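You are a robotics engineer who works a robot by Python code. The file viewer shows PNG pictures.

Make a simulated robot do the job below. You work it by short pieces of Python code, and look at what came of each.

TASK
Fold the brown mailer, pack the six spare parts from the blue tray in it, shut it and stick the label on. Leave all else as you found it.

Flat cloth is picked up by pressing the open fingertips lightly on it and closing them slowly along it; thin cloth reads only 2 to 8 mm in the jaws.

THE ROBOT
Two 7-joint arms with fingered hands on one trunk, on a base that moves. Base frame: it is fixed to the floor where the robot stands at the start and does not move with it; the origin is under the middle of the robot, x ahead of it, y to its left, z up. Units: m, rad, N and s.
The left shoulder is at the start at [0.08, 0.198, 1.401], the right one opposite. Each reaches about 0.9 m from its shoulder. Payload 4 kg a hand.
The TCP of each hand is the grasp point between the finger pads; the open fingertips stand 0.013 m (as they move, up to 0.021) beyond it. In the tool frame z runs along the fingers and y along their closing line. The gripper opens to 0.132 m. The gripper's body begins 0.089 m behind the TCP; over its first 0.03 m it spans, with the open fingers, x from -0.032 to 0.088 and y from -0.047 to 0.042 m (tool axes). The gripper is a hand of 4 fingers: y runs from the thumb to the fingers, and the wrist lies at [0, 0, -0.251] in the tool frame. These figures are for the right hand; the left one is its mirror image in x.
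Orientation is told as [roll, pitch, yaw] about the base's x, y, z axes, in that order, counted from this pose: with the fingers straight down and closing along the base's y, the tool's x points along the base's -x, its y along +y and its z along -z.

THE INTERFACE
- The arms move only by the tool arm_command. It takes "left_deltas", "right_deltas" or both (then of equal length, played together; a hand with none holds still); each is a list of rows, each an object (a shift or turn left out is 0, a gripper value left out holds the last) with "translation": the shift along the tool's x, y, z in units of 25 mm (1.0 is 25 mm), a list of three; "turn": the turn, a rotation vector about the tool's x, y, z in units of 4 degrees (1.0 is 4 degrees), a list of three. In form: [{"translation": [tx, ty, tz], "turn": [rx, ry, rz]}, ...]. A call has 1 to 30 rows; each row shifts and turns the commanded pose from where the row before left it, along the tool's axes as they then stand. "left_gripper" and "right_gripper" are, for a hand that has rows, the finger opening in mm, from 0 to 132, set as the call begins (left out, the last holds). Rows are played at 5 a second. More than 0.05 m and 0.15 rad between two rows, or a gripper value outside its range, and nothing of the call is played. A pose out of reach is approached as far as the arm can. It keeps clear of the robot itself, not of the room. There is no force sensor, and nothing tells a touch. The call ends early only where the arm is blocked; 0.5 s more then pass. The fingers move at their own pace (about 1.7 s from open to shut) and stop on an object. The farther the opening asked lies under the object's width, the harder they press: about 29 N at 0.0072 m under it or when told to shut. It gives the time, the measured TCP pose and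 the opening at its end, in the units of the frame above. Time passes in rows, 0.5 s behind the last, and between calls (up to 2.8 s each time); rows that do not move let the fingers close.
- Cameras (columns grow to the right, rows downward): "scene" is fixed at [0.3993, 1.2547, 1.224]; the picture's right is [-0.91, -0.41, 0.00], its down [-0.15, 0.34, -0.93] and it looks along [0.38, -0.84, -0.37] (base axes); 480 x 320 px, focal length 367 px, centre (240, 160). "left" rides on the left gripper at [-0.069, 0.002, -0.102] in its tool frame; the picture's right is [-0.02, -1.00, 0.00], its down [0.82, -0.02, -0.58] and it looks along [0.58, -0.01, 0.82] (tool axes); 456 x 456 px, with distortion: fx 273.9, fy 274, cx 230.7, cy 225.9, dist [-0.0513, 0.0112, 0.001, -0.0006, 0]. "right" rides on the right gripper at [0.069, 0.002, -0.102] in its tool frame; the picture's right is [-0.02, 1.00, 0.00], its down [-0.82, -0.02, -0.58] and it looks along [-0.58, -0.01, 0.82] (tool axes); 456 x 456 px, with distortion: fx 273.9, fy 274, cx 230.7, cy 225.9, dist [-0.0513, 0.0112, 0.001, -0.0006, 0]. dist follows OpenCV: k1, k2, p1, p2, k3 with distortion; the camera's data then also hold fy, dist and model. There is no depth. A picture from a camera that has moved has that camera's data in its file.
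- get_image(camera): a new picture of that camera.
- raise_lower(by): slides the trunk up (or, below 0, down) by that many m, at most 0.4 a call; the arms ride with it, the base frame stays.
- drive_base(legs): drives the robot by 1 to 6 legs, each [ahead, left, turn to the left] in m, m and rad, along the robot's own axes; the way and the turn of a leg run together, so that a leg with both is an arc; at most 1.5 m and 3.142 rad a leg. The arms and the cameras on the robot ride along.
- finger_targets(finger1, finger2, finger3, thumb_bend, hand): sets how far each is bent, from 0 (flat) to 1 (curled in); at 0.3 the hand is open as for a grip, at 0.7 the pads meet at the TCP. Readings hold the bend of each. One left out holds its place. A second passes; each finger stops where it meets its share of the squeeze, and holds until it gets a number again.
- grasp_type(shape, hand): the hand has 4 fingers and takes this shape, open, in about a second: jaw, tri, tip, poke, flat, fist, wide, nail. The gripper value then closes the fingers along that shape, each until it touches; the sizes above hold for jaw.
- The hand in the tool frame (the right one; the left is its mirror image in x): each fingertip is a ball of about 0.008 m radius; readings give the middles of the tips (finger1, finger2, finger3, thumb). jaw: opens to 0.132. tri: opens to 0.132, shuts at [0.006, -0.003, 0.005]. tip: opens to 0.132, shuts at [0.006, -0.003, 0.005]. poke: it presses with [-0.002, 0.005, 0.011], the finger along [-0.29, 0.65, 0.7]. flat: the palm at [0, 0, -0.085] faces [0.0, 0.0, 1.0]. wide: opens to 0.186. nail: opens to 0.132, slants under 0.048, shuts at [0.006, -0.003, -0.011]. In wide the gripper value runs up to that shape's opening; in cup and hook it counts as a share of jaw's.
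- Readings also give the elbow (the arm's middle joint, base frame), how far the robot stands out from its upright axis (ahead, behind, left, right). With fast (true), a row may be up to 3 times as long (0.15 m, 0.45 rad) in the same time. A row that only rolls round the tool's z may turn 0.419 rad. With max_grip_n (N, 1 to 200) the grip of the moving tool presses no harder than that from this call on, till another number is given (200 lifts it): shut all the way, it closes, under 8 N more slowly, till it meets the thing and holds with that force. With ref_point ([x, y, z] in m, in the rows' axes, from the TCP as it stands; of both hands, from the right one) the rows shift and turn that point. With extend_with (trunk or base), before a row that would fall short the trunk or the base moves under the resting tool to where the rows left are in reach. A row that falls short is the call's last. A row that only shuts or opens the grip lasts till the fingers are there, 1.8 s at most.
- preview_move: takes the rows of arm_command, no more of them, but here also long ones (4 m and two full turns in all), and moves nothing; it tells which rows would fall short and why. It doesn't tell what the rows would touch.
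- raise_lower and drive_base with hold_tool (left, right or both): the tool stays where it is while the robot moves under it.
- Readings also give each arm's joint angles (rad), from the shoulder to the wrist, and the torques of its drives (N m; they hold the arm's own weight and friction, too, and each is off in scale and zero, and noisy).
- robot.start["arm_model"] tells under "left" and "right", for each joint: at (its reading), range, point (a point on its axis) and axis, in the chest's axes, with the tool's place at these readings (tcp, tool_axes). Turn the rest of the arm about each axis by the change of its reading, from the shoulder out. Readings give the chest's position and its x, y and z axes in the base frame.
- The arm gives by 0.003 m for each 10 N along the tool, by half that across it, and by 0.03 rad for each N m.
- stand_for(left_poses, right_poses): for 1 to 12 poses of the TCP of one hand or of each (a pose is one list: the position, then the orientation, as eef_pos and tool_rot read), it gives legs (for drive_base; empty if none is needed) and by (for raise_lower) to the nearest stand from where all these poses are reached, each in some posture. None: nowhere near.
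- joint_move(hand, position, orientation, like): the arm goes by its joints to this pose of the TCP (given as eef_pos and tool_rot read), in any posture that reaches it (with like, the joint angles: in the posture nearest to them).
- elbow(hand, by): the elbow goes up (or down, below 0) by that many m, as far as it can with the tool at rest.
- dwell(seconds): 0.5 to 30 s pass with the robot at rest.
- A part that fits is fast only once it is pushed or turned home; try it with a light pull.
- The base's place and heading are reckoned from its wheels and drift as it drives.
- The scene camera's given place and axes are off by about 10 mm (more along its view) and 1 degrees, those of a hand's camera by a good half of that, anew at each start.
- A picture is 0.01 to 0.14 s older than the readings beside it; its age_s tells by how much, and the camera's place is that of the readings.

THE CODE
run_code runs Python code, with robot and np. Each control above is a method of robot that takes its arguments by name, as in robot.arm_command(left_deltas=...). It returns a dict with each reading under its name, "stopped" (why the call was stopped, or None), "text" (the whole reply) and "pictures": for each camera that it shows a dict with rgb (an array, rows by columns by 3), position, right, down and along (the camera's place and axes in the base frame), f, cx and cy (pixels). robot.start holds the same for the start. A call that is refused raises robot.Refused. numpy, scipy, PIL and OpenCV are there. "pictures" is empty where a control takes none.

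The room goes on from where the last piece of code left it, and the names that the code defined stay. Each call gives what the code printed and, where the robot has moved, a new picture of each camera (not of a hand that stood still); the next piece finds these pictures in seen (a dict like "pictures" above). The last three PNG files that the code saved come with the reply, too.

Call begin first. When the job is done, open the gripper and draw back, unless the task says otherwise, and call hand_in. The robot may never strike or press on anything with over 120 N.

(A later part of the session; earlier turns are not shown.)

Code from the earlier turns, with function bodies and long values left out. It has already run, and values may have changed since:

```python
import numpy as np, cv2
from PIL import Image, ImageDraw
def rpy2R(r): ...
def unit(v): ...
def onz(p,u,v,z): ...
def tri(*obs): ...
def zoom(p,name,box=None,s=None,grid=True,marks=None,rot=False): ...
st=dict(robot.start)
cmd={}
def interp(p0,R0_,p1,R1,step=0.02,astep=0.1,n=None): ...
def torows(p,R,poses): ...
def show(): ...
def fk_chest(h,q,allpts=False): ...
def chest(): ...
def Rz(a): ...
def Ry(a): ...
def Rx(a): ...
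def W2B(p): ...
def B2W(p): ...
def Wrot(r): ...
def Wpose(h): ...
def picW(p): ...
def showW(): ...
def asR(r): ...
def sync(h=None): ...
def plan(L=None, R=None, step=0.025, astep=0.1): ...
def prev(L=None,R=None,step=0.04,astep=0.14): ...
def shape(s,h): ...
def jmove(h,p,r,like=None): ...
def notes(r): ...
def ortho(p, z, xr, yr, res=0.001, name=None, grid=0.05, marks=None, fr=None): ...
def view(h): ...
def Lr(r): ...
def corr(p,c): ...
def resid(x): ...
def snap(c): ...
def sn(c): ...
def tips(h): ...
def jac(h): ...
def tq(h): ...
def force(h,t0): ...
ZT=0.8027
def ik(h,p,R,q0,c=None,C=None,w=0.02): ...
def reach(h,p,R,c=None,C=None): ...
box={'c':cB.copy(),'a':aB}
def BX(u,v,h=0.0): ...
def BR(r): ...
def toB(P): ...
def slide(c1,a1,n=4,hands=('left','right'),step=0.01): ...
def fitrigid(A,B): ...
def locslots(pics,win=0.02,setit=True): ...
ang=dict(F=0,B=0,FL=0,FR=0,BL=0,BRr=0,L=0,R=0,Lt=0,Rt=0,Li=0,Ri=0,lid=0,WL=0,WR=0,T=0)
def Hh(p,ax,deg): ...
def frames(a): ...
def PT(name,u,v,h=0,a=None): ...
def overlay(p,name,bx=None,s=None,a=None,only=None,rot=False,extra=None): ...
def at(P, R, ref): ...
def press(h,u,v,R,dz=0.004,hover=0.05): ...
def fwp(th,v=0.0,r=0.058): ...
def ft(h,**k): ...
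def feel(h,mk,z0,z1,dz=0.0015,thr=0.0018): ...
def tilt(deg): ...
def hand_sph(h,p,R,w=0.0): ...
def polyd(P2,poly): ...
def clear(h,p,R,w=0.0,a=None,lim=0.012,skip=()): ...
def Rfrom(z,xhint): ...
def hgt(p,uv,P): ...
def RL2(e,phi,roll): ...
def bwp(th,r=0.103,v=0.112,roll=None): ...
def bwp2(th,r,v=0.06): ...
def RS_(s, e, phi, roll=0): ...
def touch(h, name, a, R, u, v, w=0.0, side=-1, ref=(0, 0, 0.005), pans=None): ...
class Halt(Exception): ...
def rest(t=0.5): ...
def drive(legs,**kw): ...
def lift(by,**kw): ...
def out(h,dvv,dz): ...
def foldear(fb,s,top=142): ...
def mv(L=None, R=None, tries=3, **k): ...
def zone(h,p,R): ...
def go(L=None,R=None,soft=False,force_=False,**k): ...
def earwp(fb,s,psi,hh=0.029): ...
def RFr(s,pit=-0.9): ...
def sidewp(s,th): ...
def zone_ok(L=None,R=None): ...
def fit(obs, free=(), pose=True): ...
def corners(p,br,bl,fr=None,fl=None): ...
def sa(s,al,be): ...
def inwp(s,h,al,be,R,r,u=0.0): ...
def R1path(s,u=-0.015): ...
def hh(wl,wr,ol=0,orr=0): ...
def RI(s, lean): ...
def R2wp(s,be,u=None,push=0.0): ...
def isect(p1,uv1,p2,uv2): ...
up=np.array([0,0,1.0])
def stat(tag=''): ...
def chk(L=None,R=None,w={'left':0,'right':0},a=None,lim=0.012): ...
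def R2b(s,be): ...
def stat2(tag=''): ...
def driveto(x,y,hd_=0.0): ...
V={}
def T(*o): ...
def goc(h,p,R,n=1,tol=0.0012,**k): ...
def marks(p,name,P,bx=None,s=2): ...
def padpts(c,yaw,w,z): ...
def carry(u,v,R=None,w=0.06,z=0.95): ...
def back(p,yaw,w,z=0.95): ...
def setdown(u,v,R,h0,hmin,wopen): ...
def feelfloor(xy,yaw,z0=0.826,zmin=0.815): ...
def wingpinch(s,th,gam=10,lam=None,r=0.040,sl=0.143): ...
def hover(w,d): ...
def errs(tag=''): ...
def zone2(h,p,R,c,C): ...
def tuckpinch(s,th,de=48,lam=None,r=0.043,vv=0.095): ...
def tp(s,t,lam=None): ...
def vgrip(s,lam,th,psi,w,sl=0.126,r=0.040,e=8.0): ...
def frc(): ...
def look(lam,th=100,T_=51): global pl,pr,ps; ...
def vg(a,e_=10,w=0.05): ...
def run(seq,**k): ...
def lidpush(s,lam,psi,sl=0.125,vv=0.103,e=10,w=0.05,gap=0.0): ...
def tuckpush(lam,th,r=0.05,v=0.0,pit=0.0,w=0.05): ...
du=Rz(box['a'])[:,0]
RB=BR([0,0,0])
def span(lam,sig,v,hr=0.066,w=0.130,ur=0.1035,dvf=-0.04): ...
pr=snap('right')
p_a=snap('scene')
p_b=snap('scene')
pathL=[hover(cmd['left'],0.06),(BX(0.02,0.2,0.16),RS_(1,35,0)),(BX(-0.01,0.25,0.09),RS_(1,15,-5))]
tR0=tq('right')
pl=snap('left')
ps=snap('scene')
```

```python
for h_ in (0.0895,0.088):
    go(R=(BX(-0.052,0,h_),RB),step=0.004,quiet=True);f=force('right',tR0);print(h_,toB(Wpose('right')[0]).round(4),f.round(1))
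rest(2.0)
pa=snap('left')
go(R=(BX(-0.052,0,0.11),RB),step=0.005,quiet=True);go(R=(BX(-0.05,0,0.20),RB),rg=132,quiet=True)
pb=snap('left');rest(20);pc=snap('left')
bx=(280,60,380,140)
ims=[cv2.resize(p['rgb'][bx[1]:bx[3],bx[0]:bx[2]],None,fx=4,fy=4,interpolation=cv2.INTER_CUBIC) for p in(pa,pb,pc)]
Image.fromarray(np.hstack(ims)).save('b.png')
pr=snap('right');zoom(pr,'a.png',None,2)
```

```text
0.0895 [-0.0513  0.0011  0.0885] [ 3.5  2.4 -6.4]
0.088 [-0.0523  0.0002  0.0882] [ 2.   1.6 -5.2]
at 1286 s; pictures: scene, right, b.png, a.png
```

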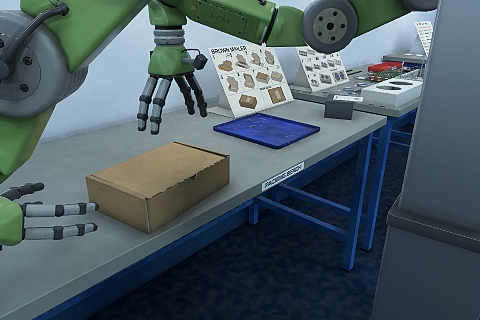

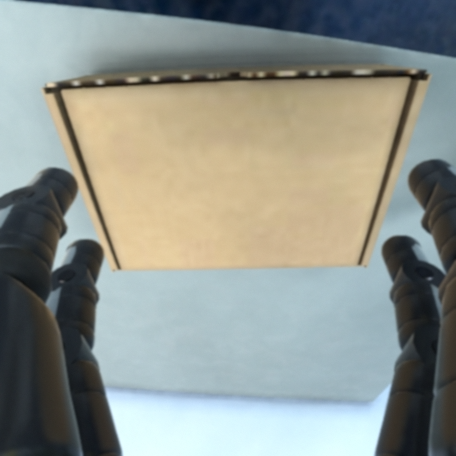

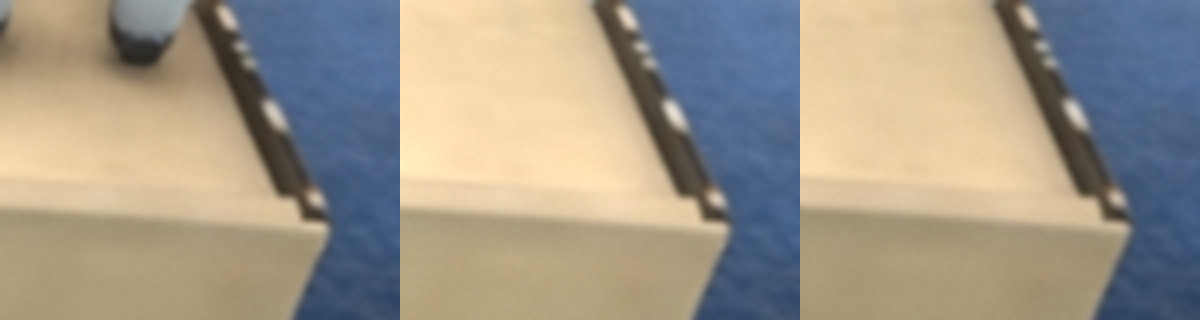

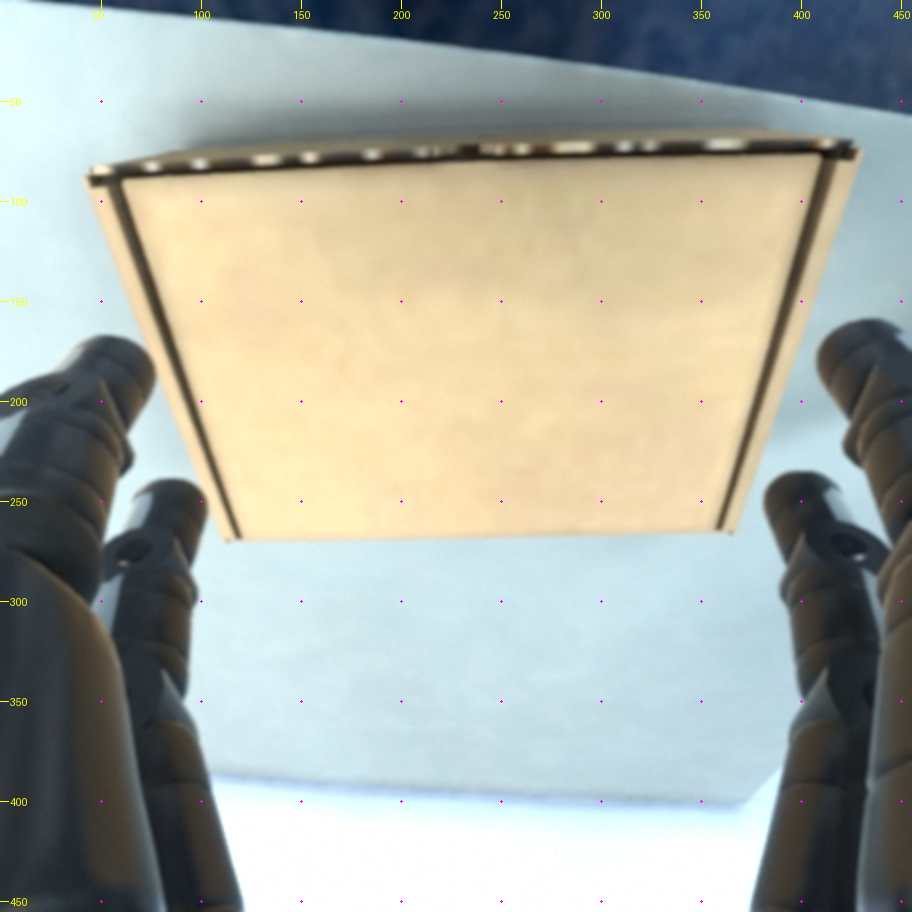

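```python
ang.update(lid=91.5,T=89,WL=88,WR=88)
fit([(pr,(430,75),'L',(-0.094,0.2205)),(pr,(42,88),'R',(-0.094,-0.2205)),(pr,(367.5,266.5),'L',(0.094,0.2205)),(pr,(112,270.5),'R',(0.094,-0.2205))])
dv=Rz(box['a'])[:,1];du=Rz(box['a'])[:,0];RB=BR([0,0,0]);BOXTOP=pr
pathL=[((0.61,1.15,0.98),RS_(1,35,0)),((0.63,1.10,1.02),rpy2R([0,-0.3,-np.pi/2])),((0.65,1.03,1.02),Lr([0,-0.15,0.3]))]
pathR=[((0.66,0.68,1.02),rpy2R([0,-0.15,0.1]))]
chk(L=pathL,R=pathR,w={'left':0.13,'right':0.13})
if prev(L=pathL,R=pathR) and zone_ok(L=pathL,R=pathR):
    go(L=pathL,R=pathR,step=0.03)
    driveto(0.15,0.80,0.0);driveto(0.15,0.25,0.0);showW()
    pr=snap('right');zoom(pr,'a.png',None,2)
    pl=snap('left');zoom(pl,'b.png',None,2)
```

```text
box [0.6512 0.8596] 0.1516 {} res [ 0.8 -1.3 -0.3 -0.9 -1.5  2.2  0.7  3. ]
n 39 {'hh': (182, 'tip', 'tip', 0)}
every row is in reach
zone right [-0.022 -0.161  0.214] 0.334 -0.1 0.15
at 1286 s; pictures: scene
```

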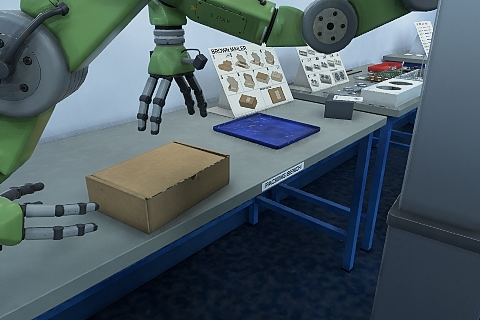

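```python
pathR=[((0.68,0.72,1.02),rpy2R([0,-0.1,0.1]))]
if prev(L=pathL,R=pathR) and zone_ok(L=pathL,R=pathR):
    go(L=pathL,R=pathR,step=0.03)
    driveto(0.14,0.80,0.0);driveto(0.14,0.18,0.0);showW()
    pr=snap('right');zoom(pr,'a.png',None,2)
    pl=snap('left');zoom(pl,'b.png',None,2)
```

```text
every row is in reach
left [0.6497 1.0294 1.0193] [-1.000e-03  1.510e-01 -2.844e+00] err mm [-0.3 -0.6 -0.7] rad [ 0.001 -0.001 -0.002] w 0.1294
right [0.6804 0.7205 1.0192] [-0.002 -0.094  0.102] err mm [ 0.4  0.5 -0.8] rad [-0.003  0.006  0.002] w 0.1319
left [0.6249 0.3491 1.0199] [-0.004  0.15  -2.975] w 0.1294 q [-0.105, -0.267, 0.908, 1.44, 0.942, -2.505, -0.332]
right [0.6157 0.039  1.0193] [-0.    -0.098 -0.029] w 0.1319 q [-0.143, -0.372, 1.14, 1.234, 0.929, -2.45, -0.456]
base [0.138 0.18 ] -0.001 chest z 1.4278 t 1300.1
at 1300 s; pictures: scene, right, left, a.png, b.png
```

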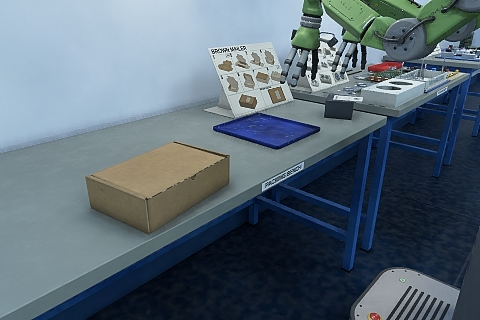

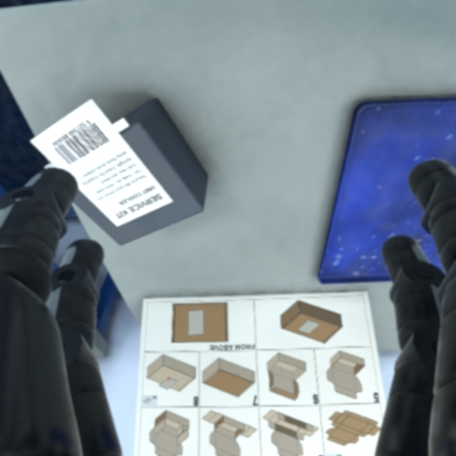

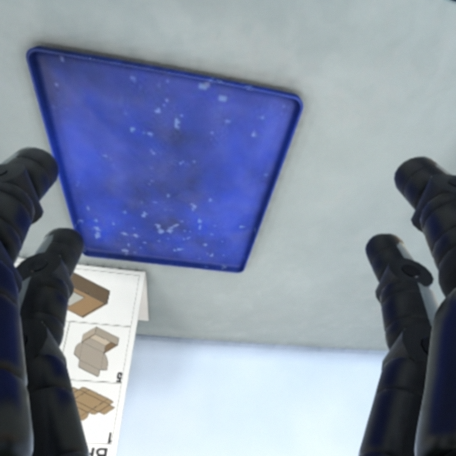

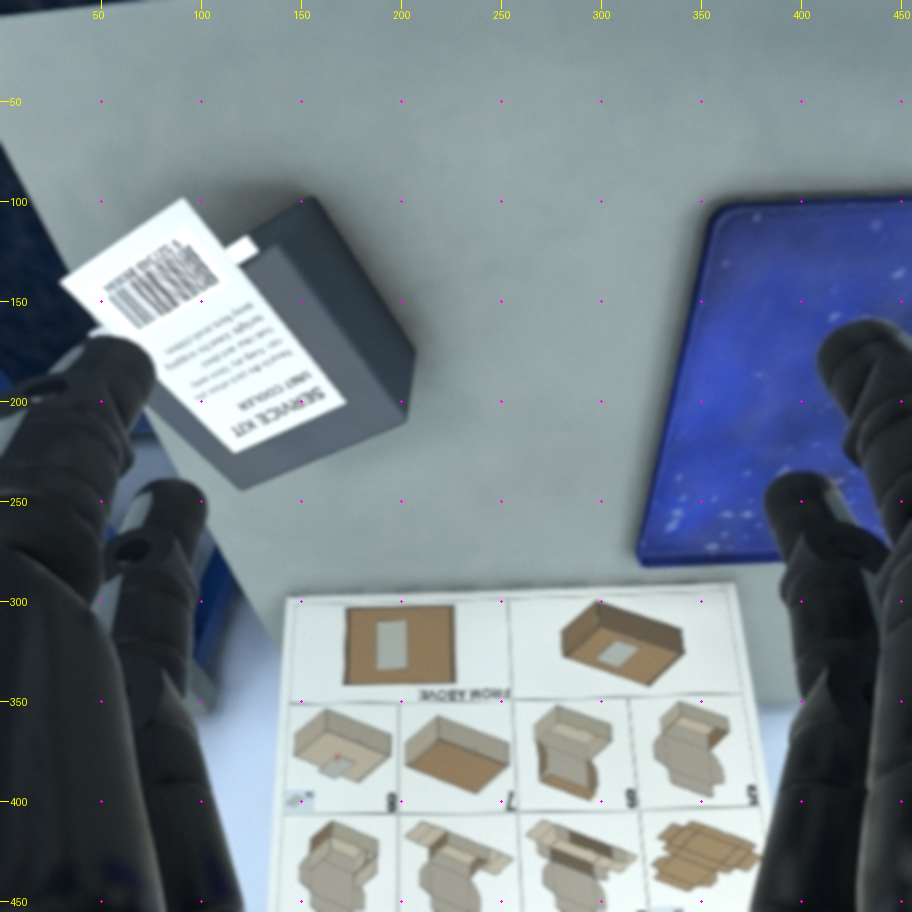

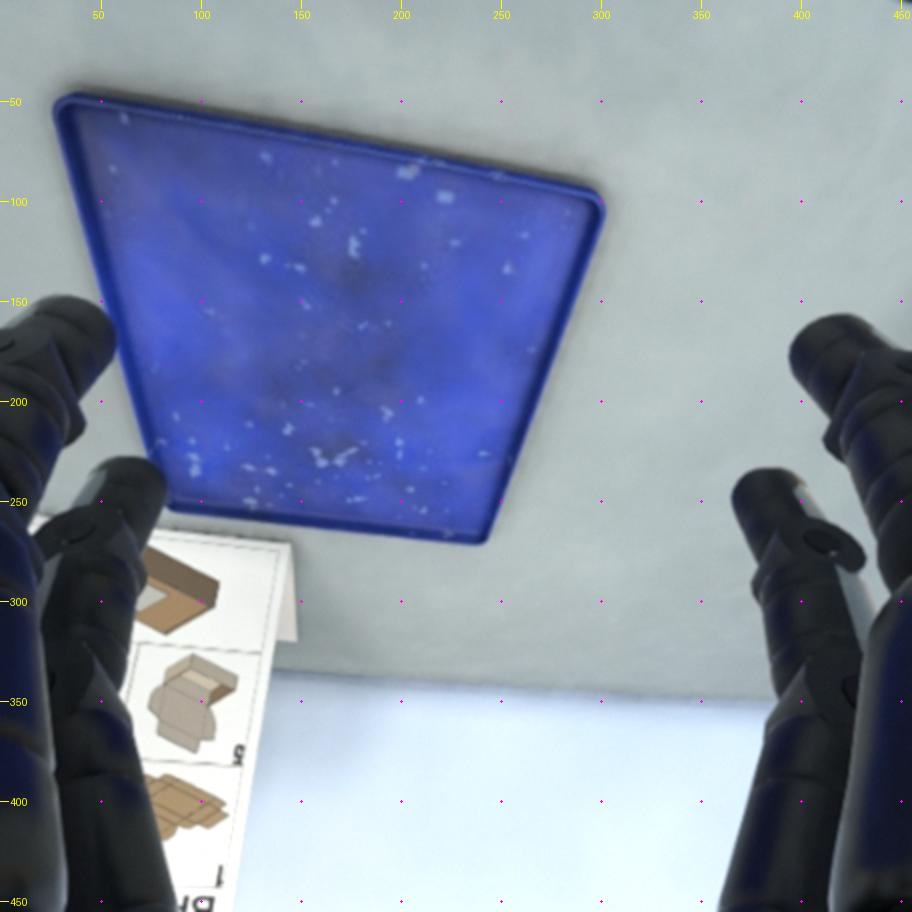

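```python
LB0=pr
w=((0.86,-0.02,0.985),rpy2R([0,-0.35,0]))
if prev(R=w) and zone_ok(R=w):
    go(R=w,step=0.03);rest()
    BD=snap('right');I=Image.fromarray(BD['rgb']).rotate(180);I.resize((1140,1140),Image.BICUBIC).save('a.png')
```

```text
every row is in reach
right [ 0.8614 -0.0206  0.9881] [ 0.005 -0.343  0.001] err mm [ 1.4 -0.6  3.1] rad [0.005 0.007 0.003] w 0.1319
at 1303 s; pictures: scene, right, a.png
```

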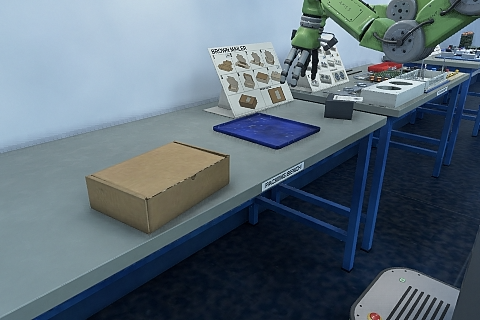

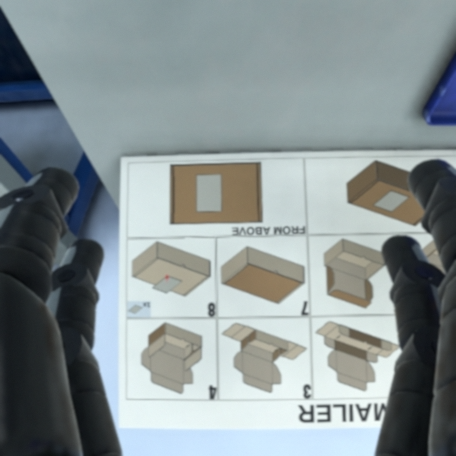

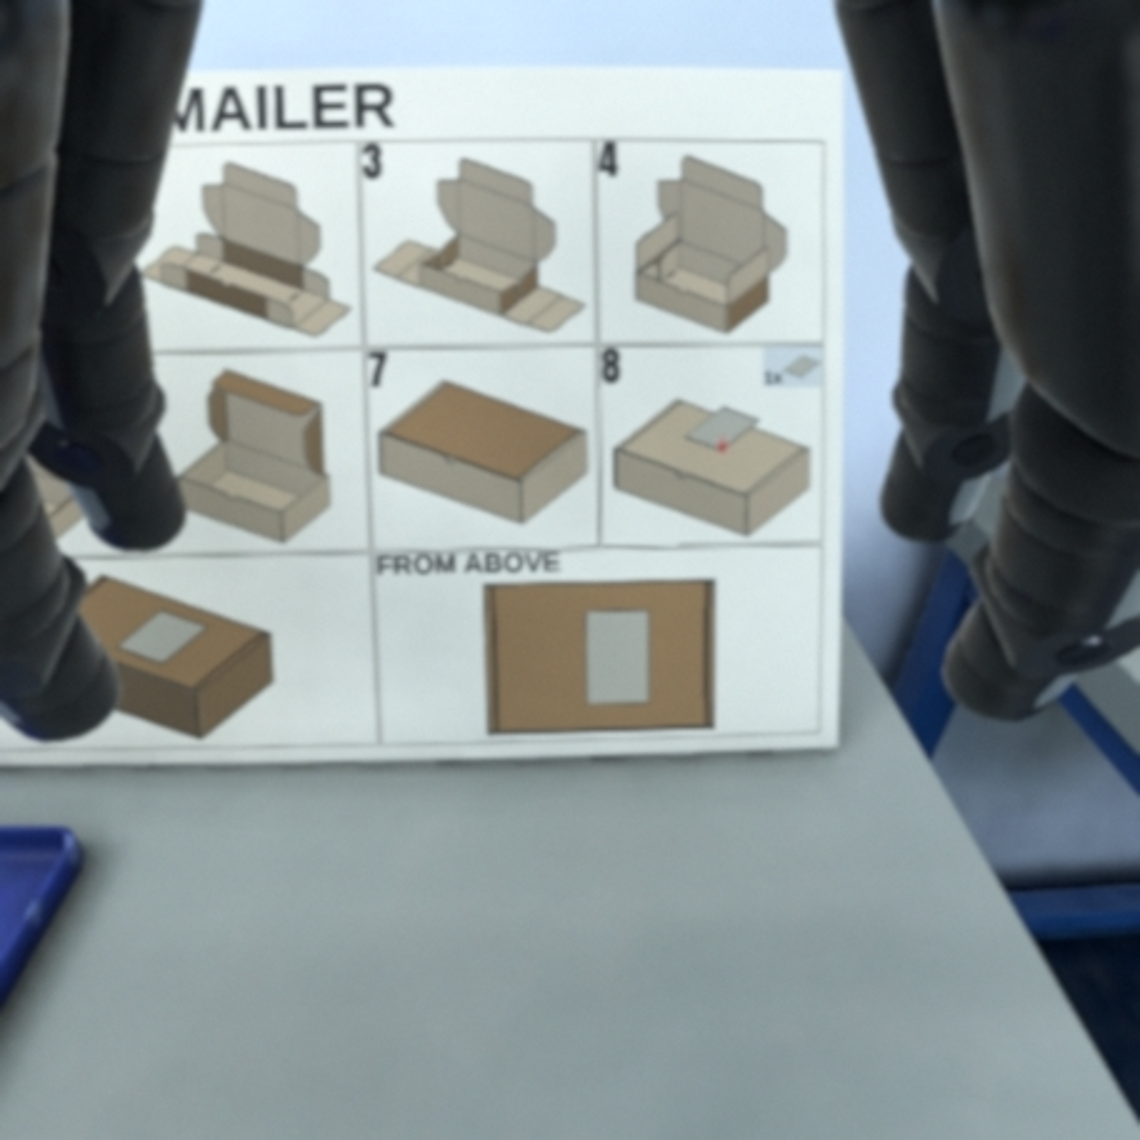

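```python
for k,w in (('a',((0.66,-0.07,0.98),rpy2R([0,0,0.3]))),('b',((0.62,0.03,0.97),rpy2R([0,0,-0.6])))):
    if prev(R=w) and zone_ok(R=w):
        go(R=w,step=0.03);rest();V[k]=snap('right');zoom(V[k],k+'.png',None,2)
ps=snap('scene');zoom(ps,'c.png',(300,70,400,140),8)
```

```text
every row is in reach
right [ 0.6605 -0.0715  0.9804] [-0.001 -0.006  0.303] err mm [ 0.5 -1.5  0.4] rad [ 0.001 -0.006  0.003] w 0.1319
every row is in reach
right [0.6204 0.0302 0.9705] [ 0.002 -0.005 -0.601] err mm [0.4 0.2 0.5] rad [-0.001 -0.005 -0.001] w 0.1319
at 1308 s; pictures: scene, right, a.png, b.png, c.png
```

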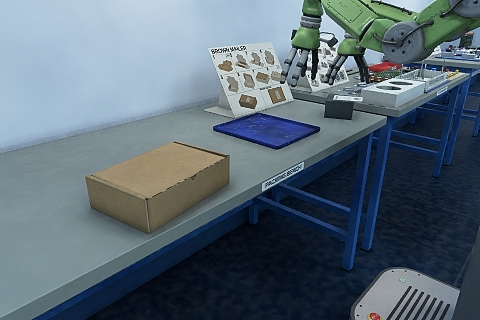

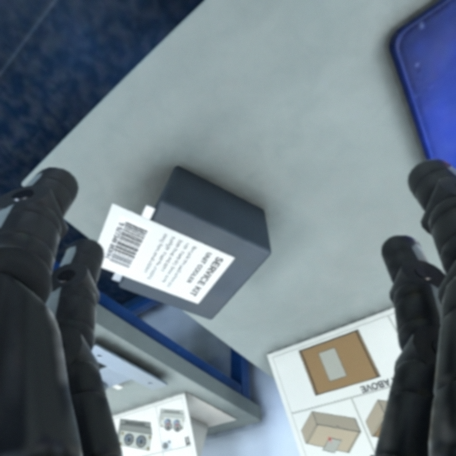

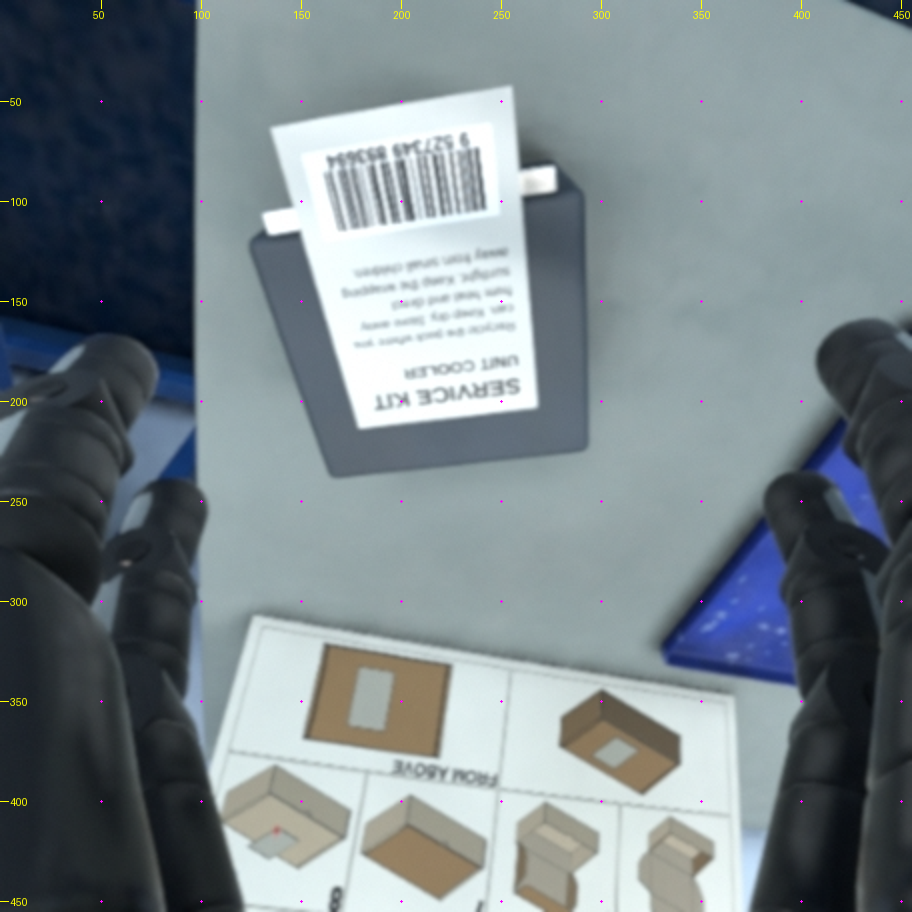

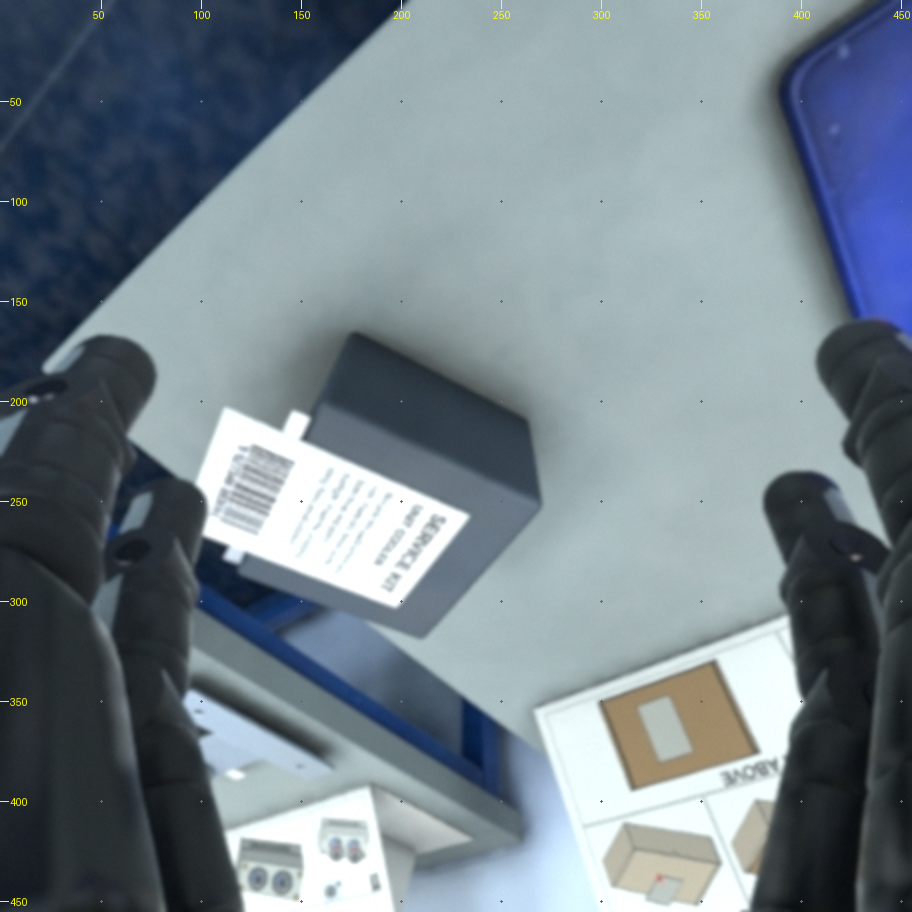

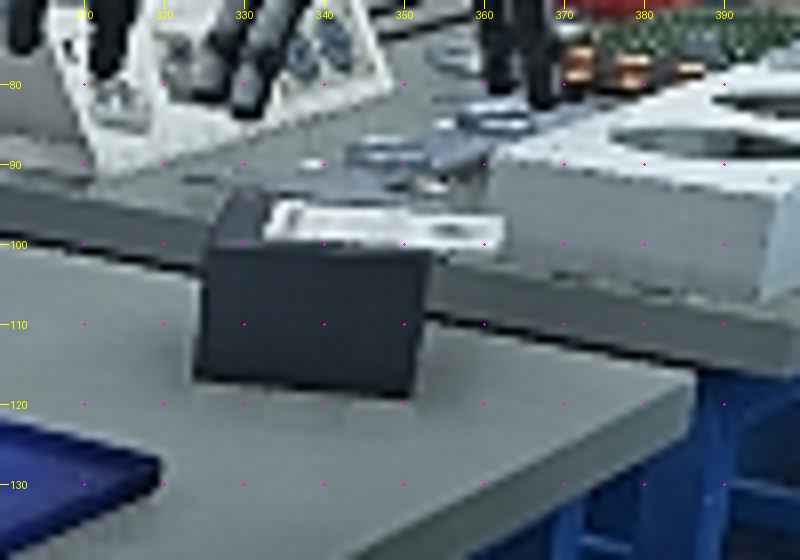

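```python
A_,B_=V['a'],V['b']
LP={}
for k,o in {'nl':[(A_,255.5,42.5),(B_,111.5,202.5),(LB0,91.5,98)],'nr':[(A_,134.5,63.5),(LB0,29,140.5)],'fl':[(A_,268.5,203),(B_,234,256.5),(LB0,172.5,200.5)],'fr':[(A_,178.5,213.5),(B_,198,303),(LB0,116.5,226)],
 'lipL':[(A_,277,81.5),(B_,146,204.5),(LB0,123.5,117)],'lipL2':[(A_,278,94),(B_,154.5,207.5),(LB0,129,126)],'blkFL':[(A_,293.5,223),(B_,270,252),(LB0,203,209)],'blkFR':[(A_,165.5,238),(B_,210.5,319),(LB0,120,244.5)],'blkNL':[(A_,292,95),(B_,159.5,200),(LB0,136,122)]}.items():
    r=tri(*o);LP[k]=r[0];print(k,r[0].round(4),r[1])
ax=unit((LP['fl']+LP['fr'])-(LP['nl']+LP['nr']));print('axis',ax.round(3),np.arctan2(ax[1],ax[0]),'len',np.linalg.norm(LP['fl']-LP['nl']),np.linalg.norm(LP['fr']-LP['nr']),'wid',np.linalg.norm(LP['fl']-LP['fr']),np.linalg.norm(LP['nl']-LP['nr']))
N0=(LP['nl']+LP['nr'])/2
for k in LP: print(k,((LP[k]-N0)@ax).round(4))
```

```text
nl [ 0.5975 -0.0797  0.8777] [0.0008, 0.0011, 0.0008]
nr [ 0.6277 -0.1495  0.8808] [0.0001, 0.0001]
fl [ 0.7024 -0.0329  0.8773] [0.0003, 0.0009, 0.0011]
fr [ 0.7358 -0.1043  0.875 ] [0.0006, 0.0012, 0.0014]
lipL [ 0.6149 -0.0589  0.8765] [0.0013, 0.0015, 0.0005]
lipL2 [ 0.6218 -0.0556  0.8769] [0.0012, 0.0012, 0.0013]
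blkFL [ 0.717  -0.0033  0.8756] [0.0006, 0.001, 0.0006]
blkFR [ 0.7673 -0.1116  0.8733] [0.0003, 0.0007, 0.0009]
blkNL [ 0.6189 -0.0471  0.8783] [0.0006, 0.0017, 0.002]
axis [ 0.918  0.397 -0.027] 0.4079729084964187 len 0.11489024088873252 0.11726686748489606 wid 0.0789083069904732 0.07606671585844814
nl -0.0
nr 0.0
fl 0.1148
fr 0.1172
lipL 0.0243
lipL2 0.0319
blkFL 0.14
blkFR 0.1433
blkNL 0.0325
at 1308 s; pictures: none, as the robot has not moved
```

```python
driveto(-0.02,0.08,0.0);showW()
w=((0.60,-0.12,0.97),rpy2R([0,-0.3,0.41]))
if prev(R=w) and zone_ok(R=w):
    go(R=w,step=0.03);rest();V['c']=snap('right');marks(V['c'],'a.png',[LP[k] for k in('nl','nr','fl','fr')],bx=(100,20,380,260),s=4)
```

```text
left [0.4691 0.2453 1.0206] [-0.004  0.151 -2.982] w 0.1294 q [-0.105, -0.274, 0.948, 1.428, 0.981, -2.555, -0.295]
right [ 0.4638 -0.0733  0.971 ] [ 0.    -0.004 -0.601] w 0.1319 q [-0.11, -0.323, 1.18, 0.991, 0.862, -2.335, 0.002]
base [-0.015  0.077] -0.002 chest z 1.416 t 1311.3
every row is in reach
right [ 0.5994 -0.122   0.9693] [ 0.003 -0.297  0.41 ] err mm [-0.6 -2.  -0.7] rad [0.001 0.004 0.001] w 0.1319
at 1315 s; pictures: scene, right, left, a.png
```

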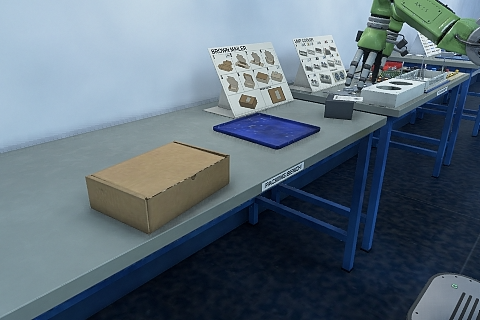

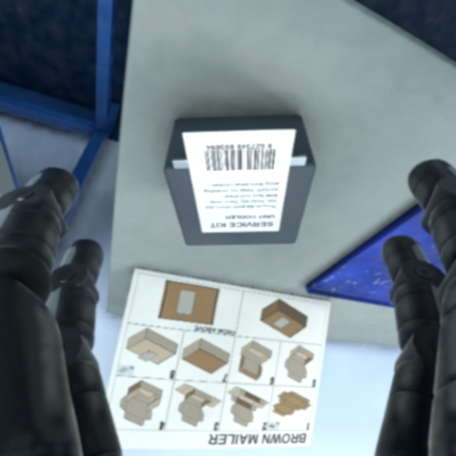

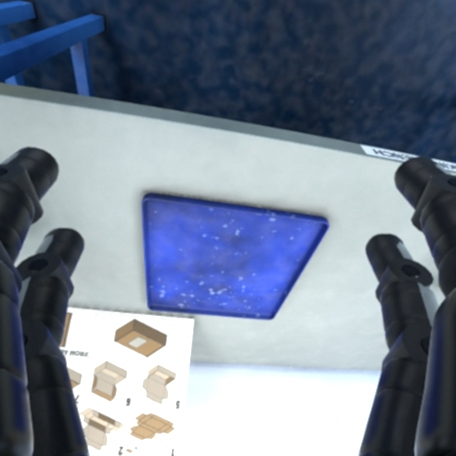

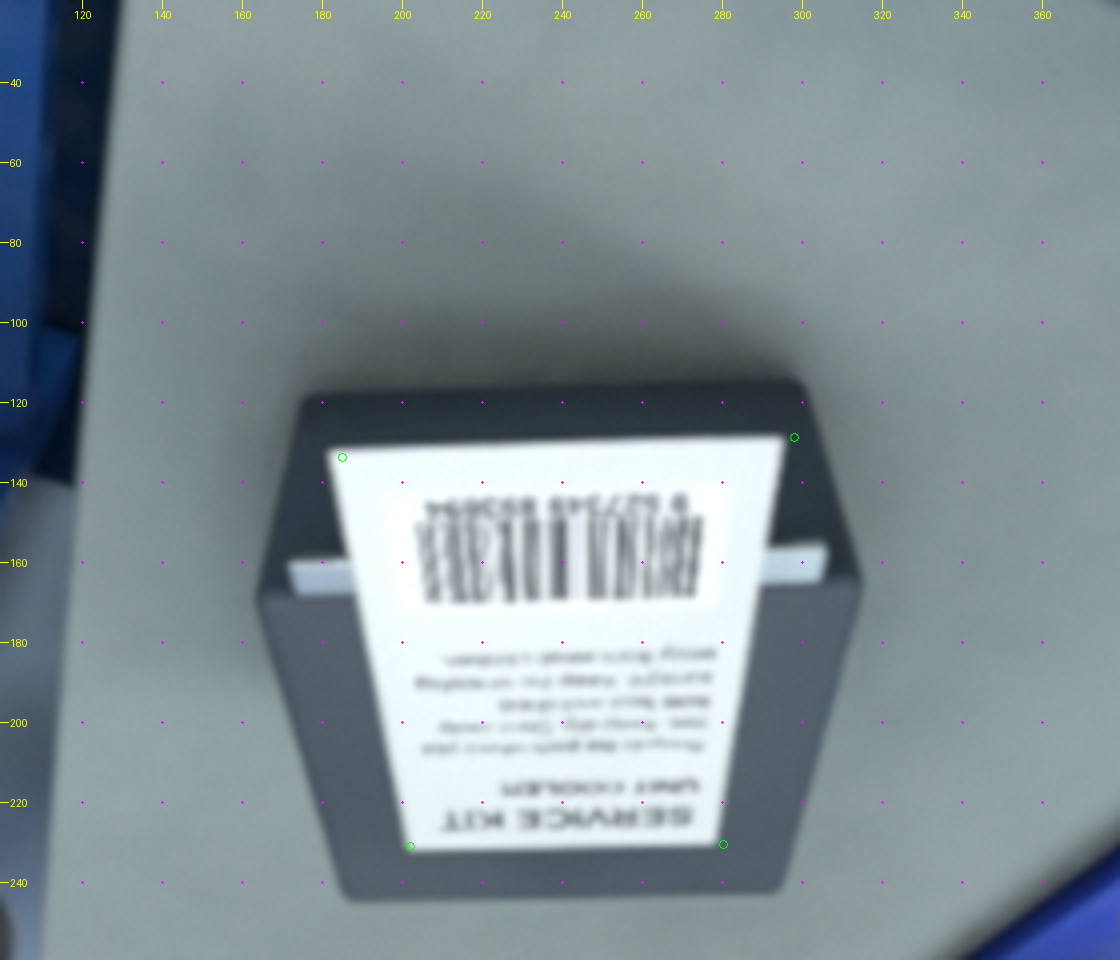

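```python
showW()
p=V['c']
for n,(u,v) in dict(nr=(181.5,132),nl=(295.5,128.5),fr=(201,232),fl=(279,230.5)).items():
    print(n,onz(p,u,v,0.877), LP[n] if isinstance(LP,dict) else None)
print(LP,N0,ax)
import inspect
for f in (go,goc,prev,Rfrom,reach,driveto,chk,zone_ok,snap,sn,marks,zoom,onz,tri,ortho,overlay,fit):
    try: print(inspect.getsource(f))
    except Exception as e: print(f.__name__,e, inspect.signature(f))
```

```text
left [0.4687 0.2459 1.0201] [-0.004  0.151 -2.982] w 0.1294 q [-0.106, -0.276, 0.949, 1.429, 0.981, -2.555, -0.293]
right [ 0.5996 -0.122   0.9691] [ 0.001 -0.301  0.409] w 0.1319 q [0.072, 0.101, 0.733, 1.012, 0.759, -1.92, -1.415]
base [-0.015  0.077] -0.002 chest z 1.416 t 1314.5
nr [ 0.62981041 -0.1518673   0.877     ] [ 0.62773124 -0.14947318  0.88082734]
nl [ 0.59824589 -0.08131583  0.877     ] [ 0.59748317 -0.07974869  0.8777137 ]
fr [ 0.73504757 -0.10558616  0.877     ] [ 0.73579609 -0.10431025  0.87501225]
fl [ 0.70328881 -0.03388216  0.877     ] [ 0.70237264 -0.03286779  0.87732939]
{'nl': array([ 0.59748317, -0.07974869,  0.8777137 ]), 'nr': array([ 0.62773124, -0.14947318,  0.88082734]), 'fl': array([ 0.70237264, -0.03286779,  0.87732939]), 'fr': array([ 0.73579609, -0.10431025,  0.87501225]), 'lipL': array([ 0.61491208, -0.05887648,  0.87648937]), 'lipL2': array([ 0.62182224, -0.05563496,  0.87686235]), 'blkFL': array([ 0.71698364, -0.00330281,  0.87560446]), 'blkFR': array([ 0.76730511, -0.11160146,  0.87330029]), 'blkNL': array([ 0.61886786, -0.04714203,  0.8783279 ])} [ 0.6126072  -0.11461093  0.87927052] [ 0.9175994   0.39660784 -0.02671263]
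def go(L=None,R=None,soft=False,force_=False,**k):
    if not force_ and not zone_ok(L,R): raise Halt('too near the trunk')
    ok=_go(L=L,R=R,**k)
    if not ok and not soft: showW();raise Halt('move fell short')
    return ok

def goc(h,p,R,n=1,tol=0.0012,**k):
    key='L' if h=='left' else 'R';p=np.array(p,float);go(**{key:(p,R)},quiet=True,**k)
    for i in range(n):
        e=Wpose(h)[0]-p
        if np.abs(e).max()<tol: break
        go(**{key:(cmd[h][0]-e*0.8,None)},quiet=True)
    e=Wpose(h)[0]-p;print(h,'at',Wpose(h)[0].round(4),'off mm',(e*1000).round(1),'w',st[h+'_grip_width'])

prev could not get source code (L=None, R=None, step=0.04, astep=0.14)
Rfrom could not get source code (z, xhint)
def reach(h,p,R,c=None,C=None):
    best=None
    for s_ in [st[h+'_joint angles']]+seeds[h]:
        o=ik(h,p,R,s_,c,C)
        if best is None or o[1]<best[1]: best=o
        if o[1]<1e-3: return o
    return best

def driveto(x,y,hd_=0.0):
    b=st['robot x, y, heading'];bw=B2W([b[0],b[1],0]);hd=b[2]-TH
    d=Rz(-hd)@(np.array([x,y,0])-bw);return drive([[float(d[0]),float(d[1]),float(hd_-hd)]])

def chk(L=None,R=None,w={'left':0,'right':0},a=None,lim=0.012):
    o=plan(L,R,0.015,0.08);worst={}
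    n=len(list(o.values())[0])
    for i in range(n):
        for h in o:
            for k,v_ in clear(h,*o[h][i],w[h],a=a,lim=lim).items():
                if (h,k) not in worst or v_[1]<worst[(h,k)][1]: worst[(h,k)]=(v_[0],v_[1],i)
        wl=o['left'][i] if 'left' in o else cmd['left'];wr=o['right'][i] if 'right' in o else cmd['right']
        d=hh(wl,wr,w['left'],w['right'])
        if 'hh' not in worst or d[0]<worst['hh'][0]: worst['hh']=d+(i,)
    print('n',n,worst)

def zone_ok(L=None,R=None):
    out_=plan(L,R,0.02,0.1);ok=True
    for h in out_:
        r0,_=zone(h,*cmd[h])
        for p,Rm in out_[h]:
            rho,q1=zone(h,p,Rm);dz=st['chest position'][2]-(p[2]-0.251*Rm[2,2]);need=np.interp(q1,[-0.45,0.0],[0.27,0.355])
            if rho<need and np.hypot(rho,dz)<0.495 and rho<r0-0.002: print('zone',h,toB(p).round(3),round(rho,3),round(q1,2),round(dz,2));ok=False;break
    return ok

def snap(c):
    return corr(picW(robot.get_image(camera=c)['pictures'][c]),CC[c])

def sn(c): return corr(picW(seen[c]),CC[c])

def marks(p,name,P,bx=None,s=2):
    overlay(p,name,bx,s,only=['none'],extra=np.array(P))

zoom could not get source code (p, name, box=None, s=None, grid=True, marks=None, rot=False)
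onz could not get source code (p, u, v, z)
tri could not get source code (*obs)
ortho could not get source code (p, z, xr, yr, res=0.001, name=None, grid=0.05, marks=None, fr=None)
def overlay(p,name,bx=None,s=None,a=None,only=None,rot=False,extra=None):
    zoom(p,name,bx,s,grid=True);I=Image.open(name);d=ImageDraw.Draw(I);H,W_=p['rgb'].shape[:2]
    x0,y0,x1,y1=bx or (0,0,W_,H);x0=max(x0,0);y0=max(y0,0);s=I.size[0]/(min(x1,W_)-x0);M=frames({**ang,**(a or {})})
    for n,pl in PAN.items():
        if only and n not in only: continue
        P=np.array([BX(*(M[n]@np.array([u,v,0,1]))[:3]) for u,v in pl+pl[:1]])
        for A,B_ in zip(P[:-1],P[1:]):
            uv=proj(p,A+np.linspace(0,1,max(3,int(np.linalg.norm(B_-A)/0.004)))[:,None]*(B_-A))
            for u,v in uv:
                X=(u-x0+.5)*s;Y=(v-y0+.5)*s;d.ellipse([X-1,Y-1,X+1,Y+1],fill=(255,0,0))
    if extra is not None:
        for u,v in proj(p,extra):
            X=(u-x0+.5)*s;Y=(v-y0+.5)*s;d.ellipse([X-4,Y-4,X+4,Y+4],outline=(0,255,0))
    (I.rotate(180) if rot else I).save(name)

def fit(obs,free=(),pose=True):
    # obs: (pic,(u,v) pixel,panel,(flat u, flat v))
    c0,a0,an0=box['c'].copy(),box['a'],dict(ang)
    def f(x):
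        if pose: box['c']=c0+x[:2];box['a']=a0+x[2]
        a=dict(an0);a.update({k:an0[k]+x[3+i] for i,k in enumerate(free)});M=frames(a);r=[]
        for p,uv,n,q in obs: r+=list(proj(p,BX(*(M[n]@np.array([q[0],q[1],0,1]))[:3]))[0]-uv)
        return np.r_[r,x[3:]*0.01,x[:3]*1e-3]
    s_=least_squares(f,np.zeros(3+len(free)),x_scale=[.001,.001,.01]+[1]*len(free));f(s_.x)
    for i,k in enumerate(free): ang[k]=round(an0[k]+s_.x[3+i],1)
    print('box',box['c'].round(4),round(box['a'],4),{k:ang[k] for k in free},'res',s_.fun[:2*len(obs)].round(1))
at 1315 s; pictures: none, as the robot has not moved
```

```python
V['d']=snap('right');zoom(V['d'],'a.png',None,2)
zoom(snap('scene'),'b.png',None,2)
print(st.keys())
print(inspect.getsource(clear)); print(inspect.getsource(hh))
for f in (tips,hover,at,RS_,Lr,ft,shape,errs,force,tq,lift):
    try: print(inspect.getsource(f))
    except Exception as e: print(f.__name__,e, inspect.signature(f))
```

```text
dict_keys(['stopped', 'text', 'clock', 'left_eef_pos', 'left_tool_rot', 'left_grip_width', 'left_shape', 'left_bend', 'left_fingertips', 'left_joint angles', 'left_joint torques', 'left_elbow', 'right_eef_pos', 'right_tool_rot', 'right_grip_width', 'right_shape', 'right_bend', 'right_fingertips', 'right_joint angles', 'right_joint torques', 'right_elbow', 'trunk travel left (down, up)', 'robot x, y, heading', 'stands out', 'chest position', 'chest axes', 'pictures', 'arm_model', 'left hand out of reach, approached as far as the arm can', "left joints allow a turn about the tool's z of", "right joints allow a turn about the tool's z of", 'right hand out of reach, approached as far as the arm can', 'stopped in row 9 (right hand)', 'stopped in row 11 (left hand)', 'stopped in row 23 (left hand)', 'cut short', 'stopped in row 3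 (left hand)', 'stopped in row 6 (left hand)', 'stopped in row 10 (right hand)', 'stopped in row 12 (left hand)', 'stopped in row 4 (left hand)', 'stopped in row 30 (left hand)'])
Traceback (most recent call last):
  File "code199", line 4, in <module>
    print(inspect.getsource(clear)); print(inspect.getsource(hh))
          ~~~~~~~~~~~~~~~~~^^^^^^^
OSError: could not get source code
at 1315 s; pictures: a.png, b.png
```

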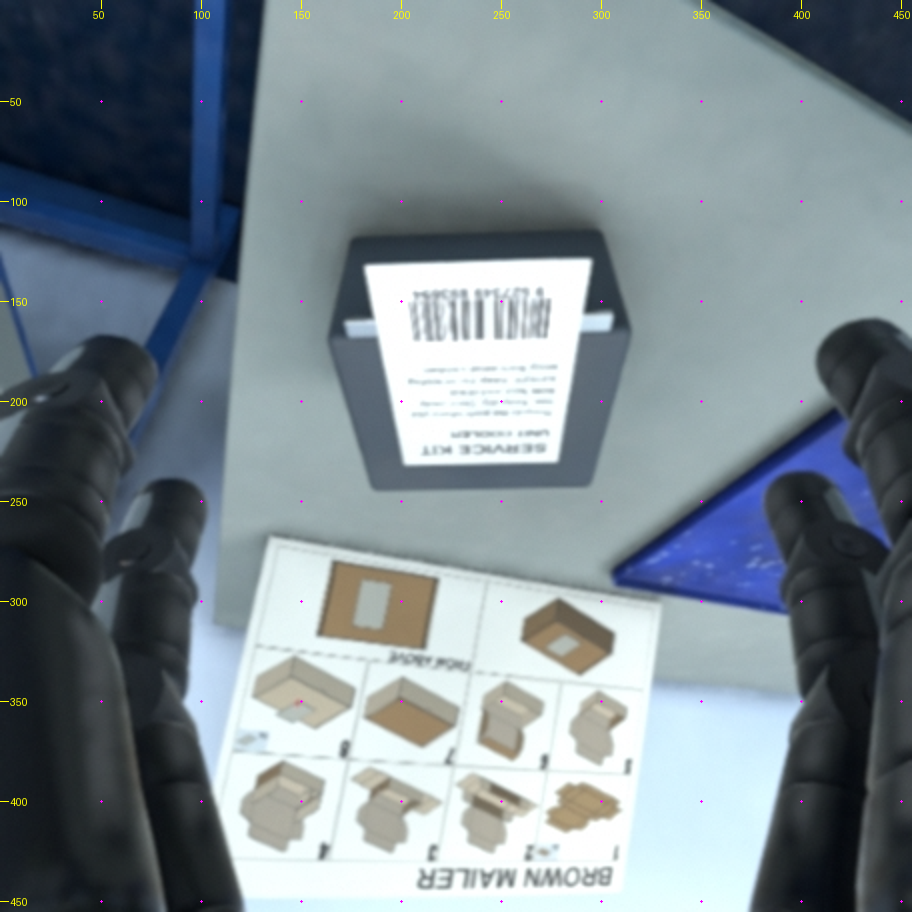

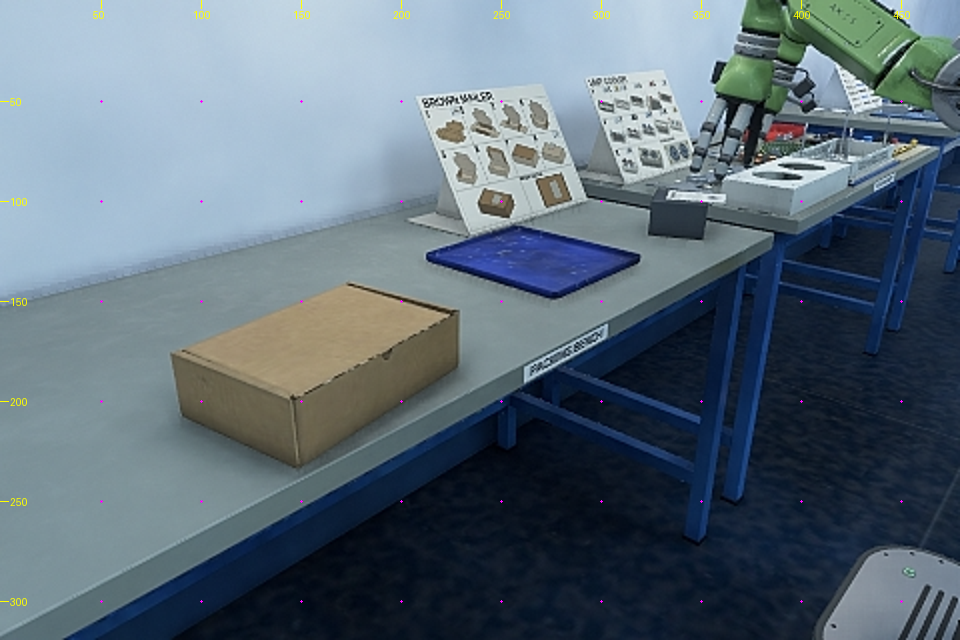

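```python
p=V['d']
for n,(u,v,z) in dict(bnr=(174.5,119,ZT),bnl=(300,114.5,ZT),tnr=(164,167,0.876),tnl=(315,164,0.876),lipR=(172,160,0.877),lipL=(306,155.5,0.877)).items():
    q=onz(p,u,v,z); print(n,q.round(4),'along',round(float((q-N0)[:2]@ax[:2]),4))
NR=onz(p,181.5,132,0.877);NL=onz(p,295.5,128.5,0.877);FR=onz(p,201,232,0.877);FL=onz(p,279,230.5,0.877)
N1=(NR+NL)/2;F1=(FR+FL)/2;a1=(F1-N1)/np.linalg.norm(F1-N1);la=np.array([-a1[1],a1[0],0]);print(N1,a1,np.arctan2(a1[1],a1[0]))
def RP(a,pitch):
    a=np.array([a[0],a[1],0.]);a/=np.linalg.norm(a);l=np.array([-a[1],a[0],0])
    return Rfrom(a*np.cos(pitch)-up*np.sin(pitch),l)
Rp=RP(a1,0.05);print(Rp.round(3))
for d in (-0.07,-0.03,0.007):
    o=reach('right',N1+a1*d,Rp);print(d,np.round(o[0],2),o[1:])
print(st['trunk travel left (down, up)'],st["right joints allow a turn about the tool's z of"])
P1=N1-a1*0.07+up*0.10
print(prev(R=[(P1,RP(a1,0.6)),(N1-a1*0.06,Rp)]))
print(zone_ok(None,[(P1,RP(a1,0.6)),(N1-a1*0.06,Rp)]))
print([ (j['range']) for j in robot.start['arm_model']['right']['joints']] if 'joints' in robot.start['arm_model']['right'] else robot.start['arm_model']['right'].keys())
```

```text
bnr [ 0.6694 -0.1575  0.8027] along 0.0351
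bnl [ 0.6205 -0.0493  0.8027] along 0.0331
tnr [ 0.6658 -0.1568  0.876 ] along 0.032
tnl [ 0.6194 -0.0503  0.876 ] along 0.0317
lipR [ 0.6559 -0.1526  0.877 ] along 0.0247
lipL [ 0.6146 -0.0619  0.877 ] along 0.0227
[ 0.61402815 -0.11659156  0.877     ] [0.91339677 0.40707044 0.        ] 0.4192444391378936
[[-0.407  0.046  0.912]
 [ 0.913  0.02   0.407]
 [ 0.     0.999 -0.05 ]]
-0.07 [ 0.47 -0.04  0.18  0.85  2.26 -1.15 -1.93] (np.float64(6.079972709916008e-05), array([[ 0.06470976, -0.11777825,  1.51587164],
       [ 0.06459428, -0.11768957,  1.41587136],
       [ 0.05782854, -0.11420034,  1.24807698],
       [ 0.11053809, -0.14089493,  1.0868091 ],
       [ 0.16583247, -0.16895539,  1.00317522],
       [ 0.32077977, -0.24741399,  0.88962337],
       [ 0.38461838, -0.21891397,  0.88612947]]))
-0.03 [ 0.37  0.09  0.11  0.79  2.32 -1.07 -2.02] (np.float64(0.00017549480089611865), array([[ 0.06470976, -0.11777825,  1.51587164],
       [ 0.06459387, -0.11768647,  1.41587137],
       [ 0.07774998, -0.1227024 ,  1.24849465],
       [ 0.14023788, -0.1469133 ,  1.09035765],
       [ 0.19688974, -0.16892664,  1.00582695],
       [ 0.35726284, -0.23109957,  0.88975204],
       [ 0.4211044 , -0.20260728,  0.88624902]]))
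0.007 [ 0.29  0.24  0.01  0.69  2.4  -1.02 -2.11] (np.float64(9.466591672059288e-05), array([[ 0.06470976, -0.11777825,  1.51587164],
       [ 0.06459334, -0.1176841 ,  1.41587137],
       [ 0.10250662, -0.12902575,  1.25263105],
       [ 0.17546964, -0.15100473,  1.09871058],
       [ 0.23062193, -0.16767793,  1.01199454],
       [ 0.39108881, -0.21606614,  0.8896533 ],
       [ 0.45492927, -0.18756984,  0.88616293]]))
[-0.826, 0.014] [4.538, -1.571]
every row is in reach
True
zone right [-0.242 -0.975  0.171] 0.349 0.35 0.28
False
dict_keys(['at', 'range', 'point', 'axis', 'slides', 'tcp', 'tool_axes'])
at 1315 s; pictures: scene
```

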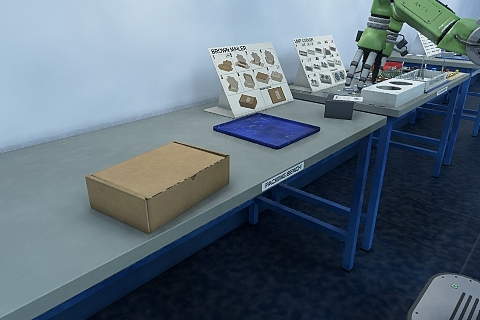

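```python
path=[(N1+a1*0.01+up*0.13,RP(a1,0.6)),(N1-a1*0.0+up*0.07,RP(a1,0.22)),(N1-a1*0.05+up*0.05,RP(a1,0.1)),(N1-a1*0.05,Rp)]
print(prev(R=path),zone_ok(None,path))
go(R=[(None,None)],rg=30)
go(R=path[:2])
showW()
```

```text
every row is in reach
True True
right [ 0.5994 -0.1219  0.9693] [ 0.001 -0.301  0.409] err mm [-0.6 -1.9 -0.7] rad [ 0.001 -0.001 -0.001] w 0.0295
right [ 0.6143 -0.1176  0.9465] [ 1.353e+00  1.000e-03 -1.147e+00] err mm [ 0.3 -1.  -0.5] rad [ 0.002 -0.002  0.005] w 0.0306
left [0.4688 0.2456 1.0202] [-0.004  0.151 -2.982] w 0.1294 q [-0.105, -0.274, 0.948, 1.429, 0.981, -2.553, -0.295]
right [ 0.6143 -0.1176  0.9465] [ 1.353e+00  1.000e-03 -1.147e+00] w 0.0306 q [0.3, -0.143, 0.37, 1.155, 1.674, -0.827, -1.391]
base [-0.015  0.077] -0.002 chest z 1.4161 t 1321.7
at 1322 s; pictures: scene, right
```

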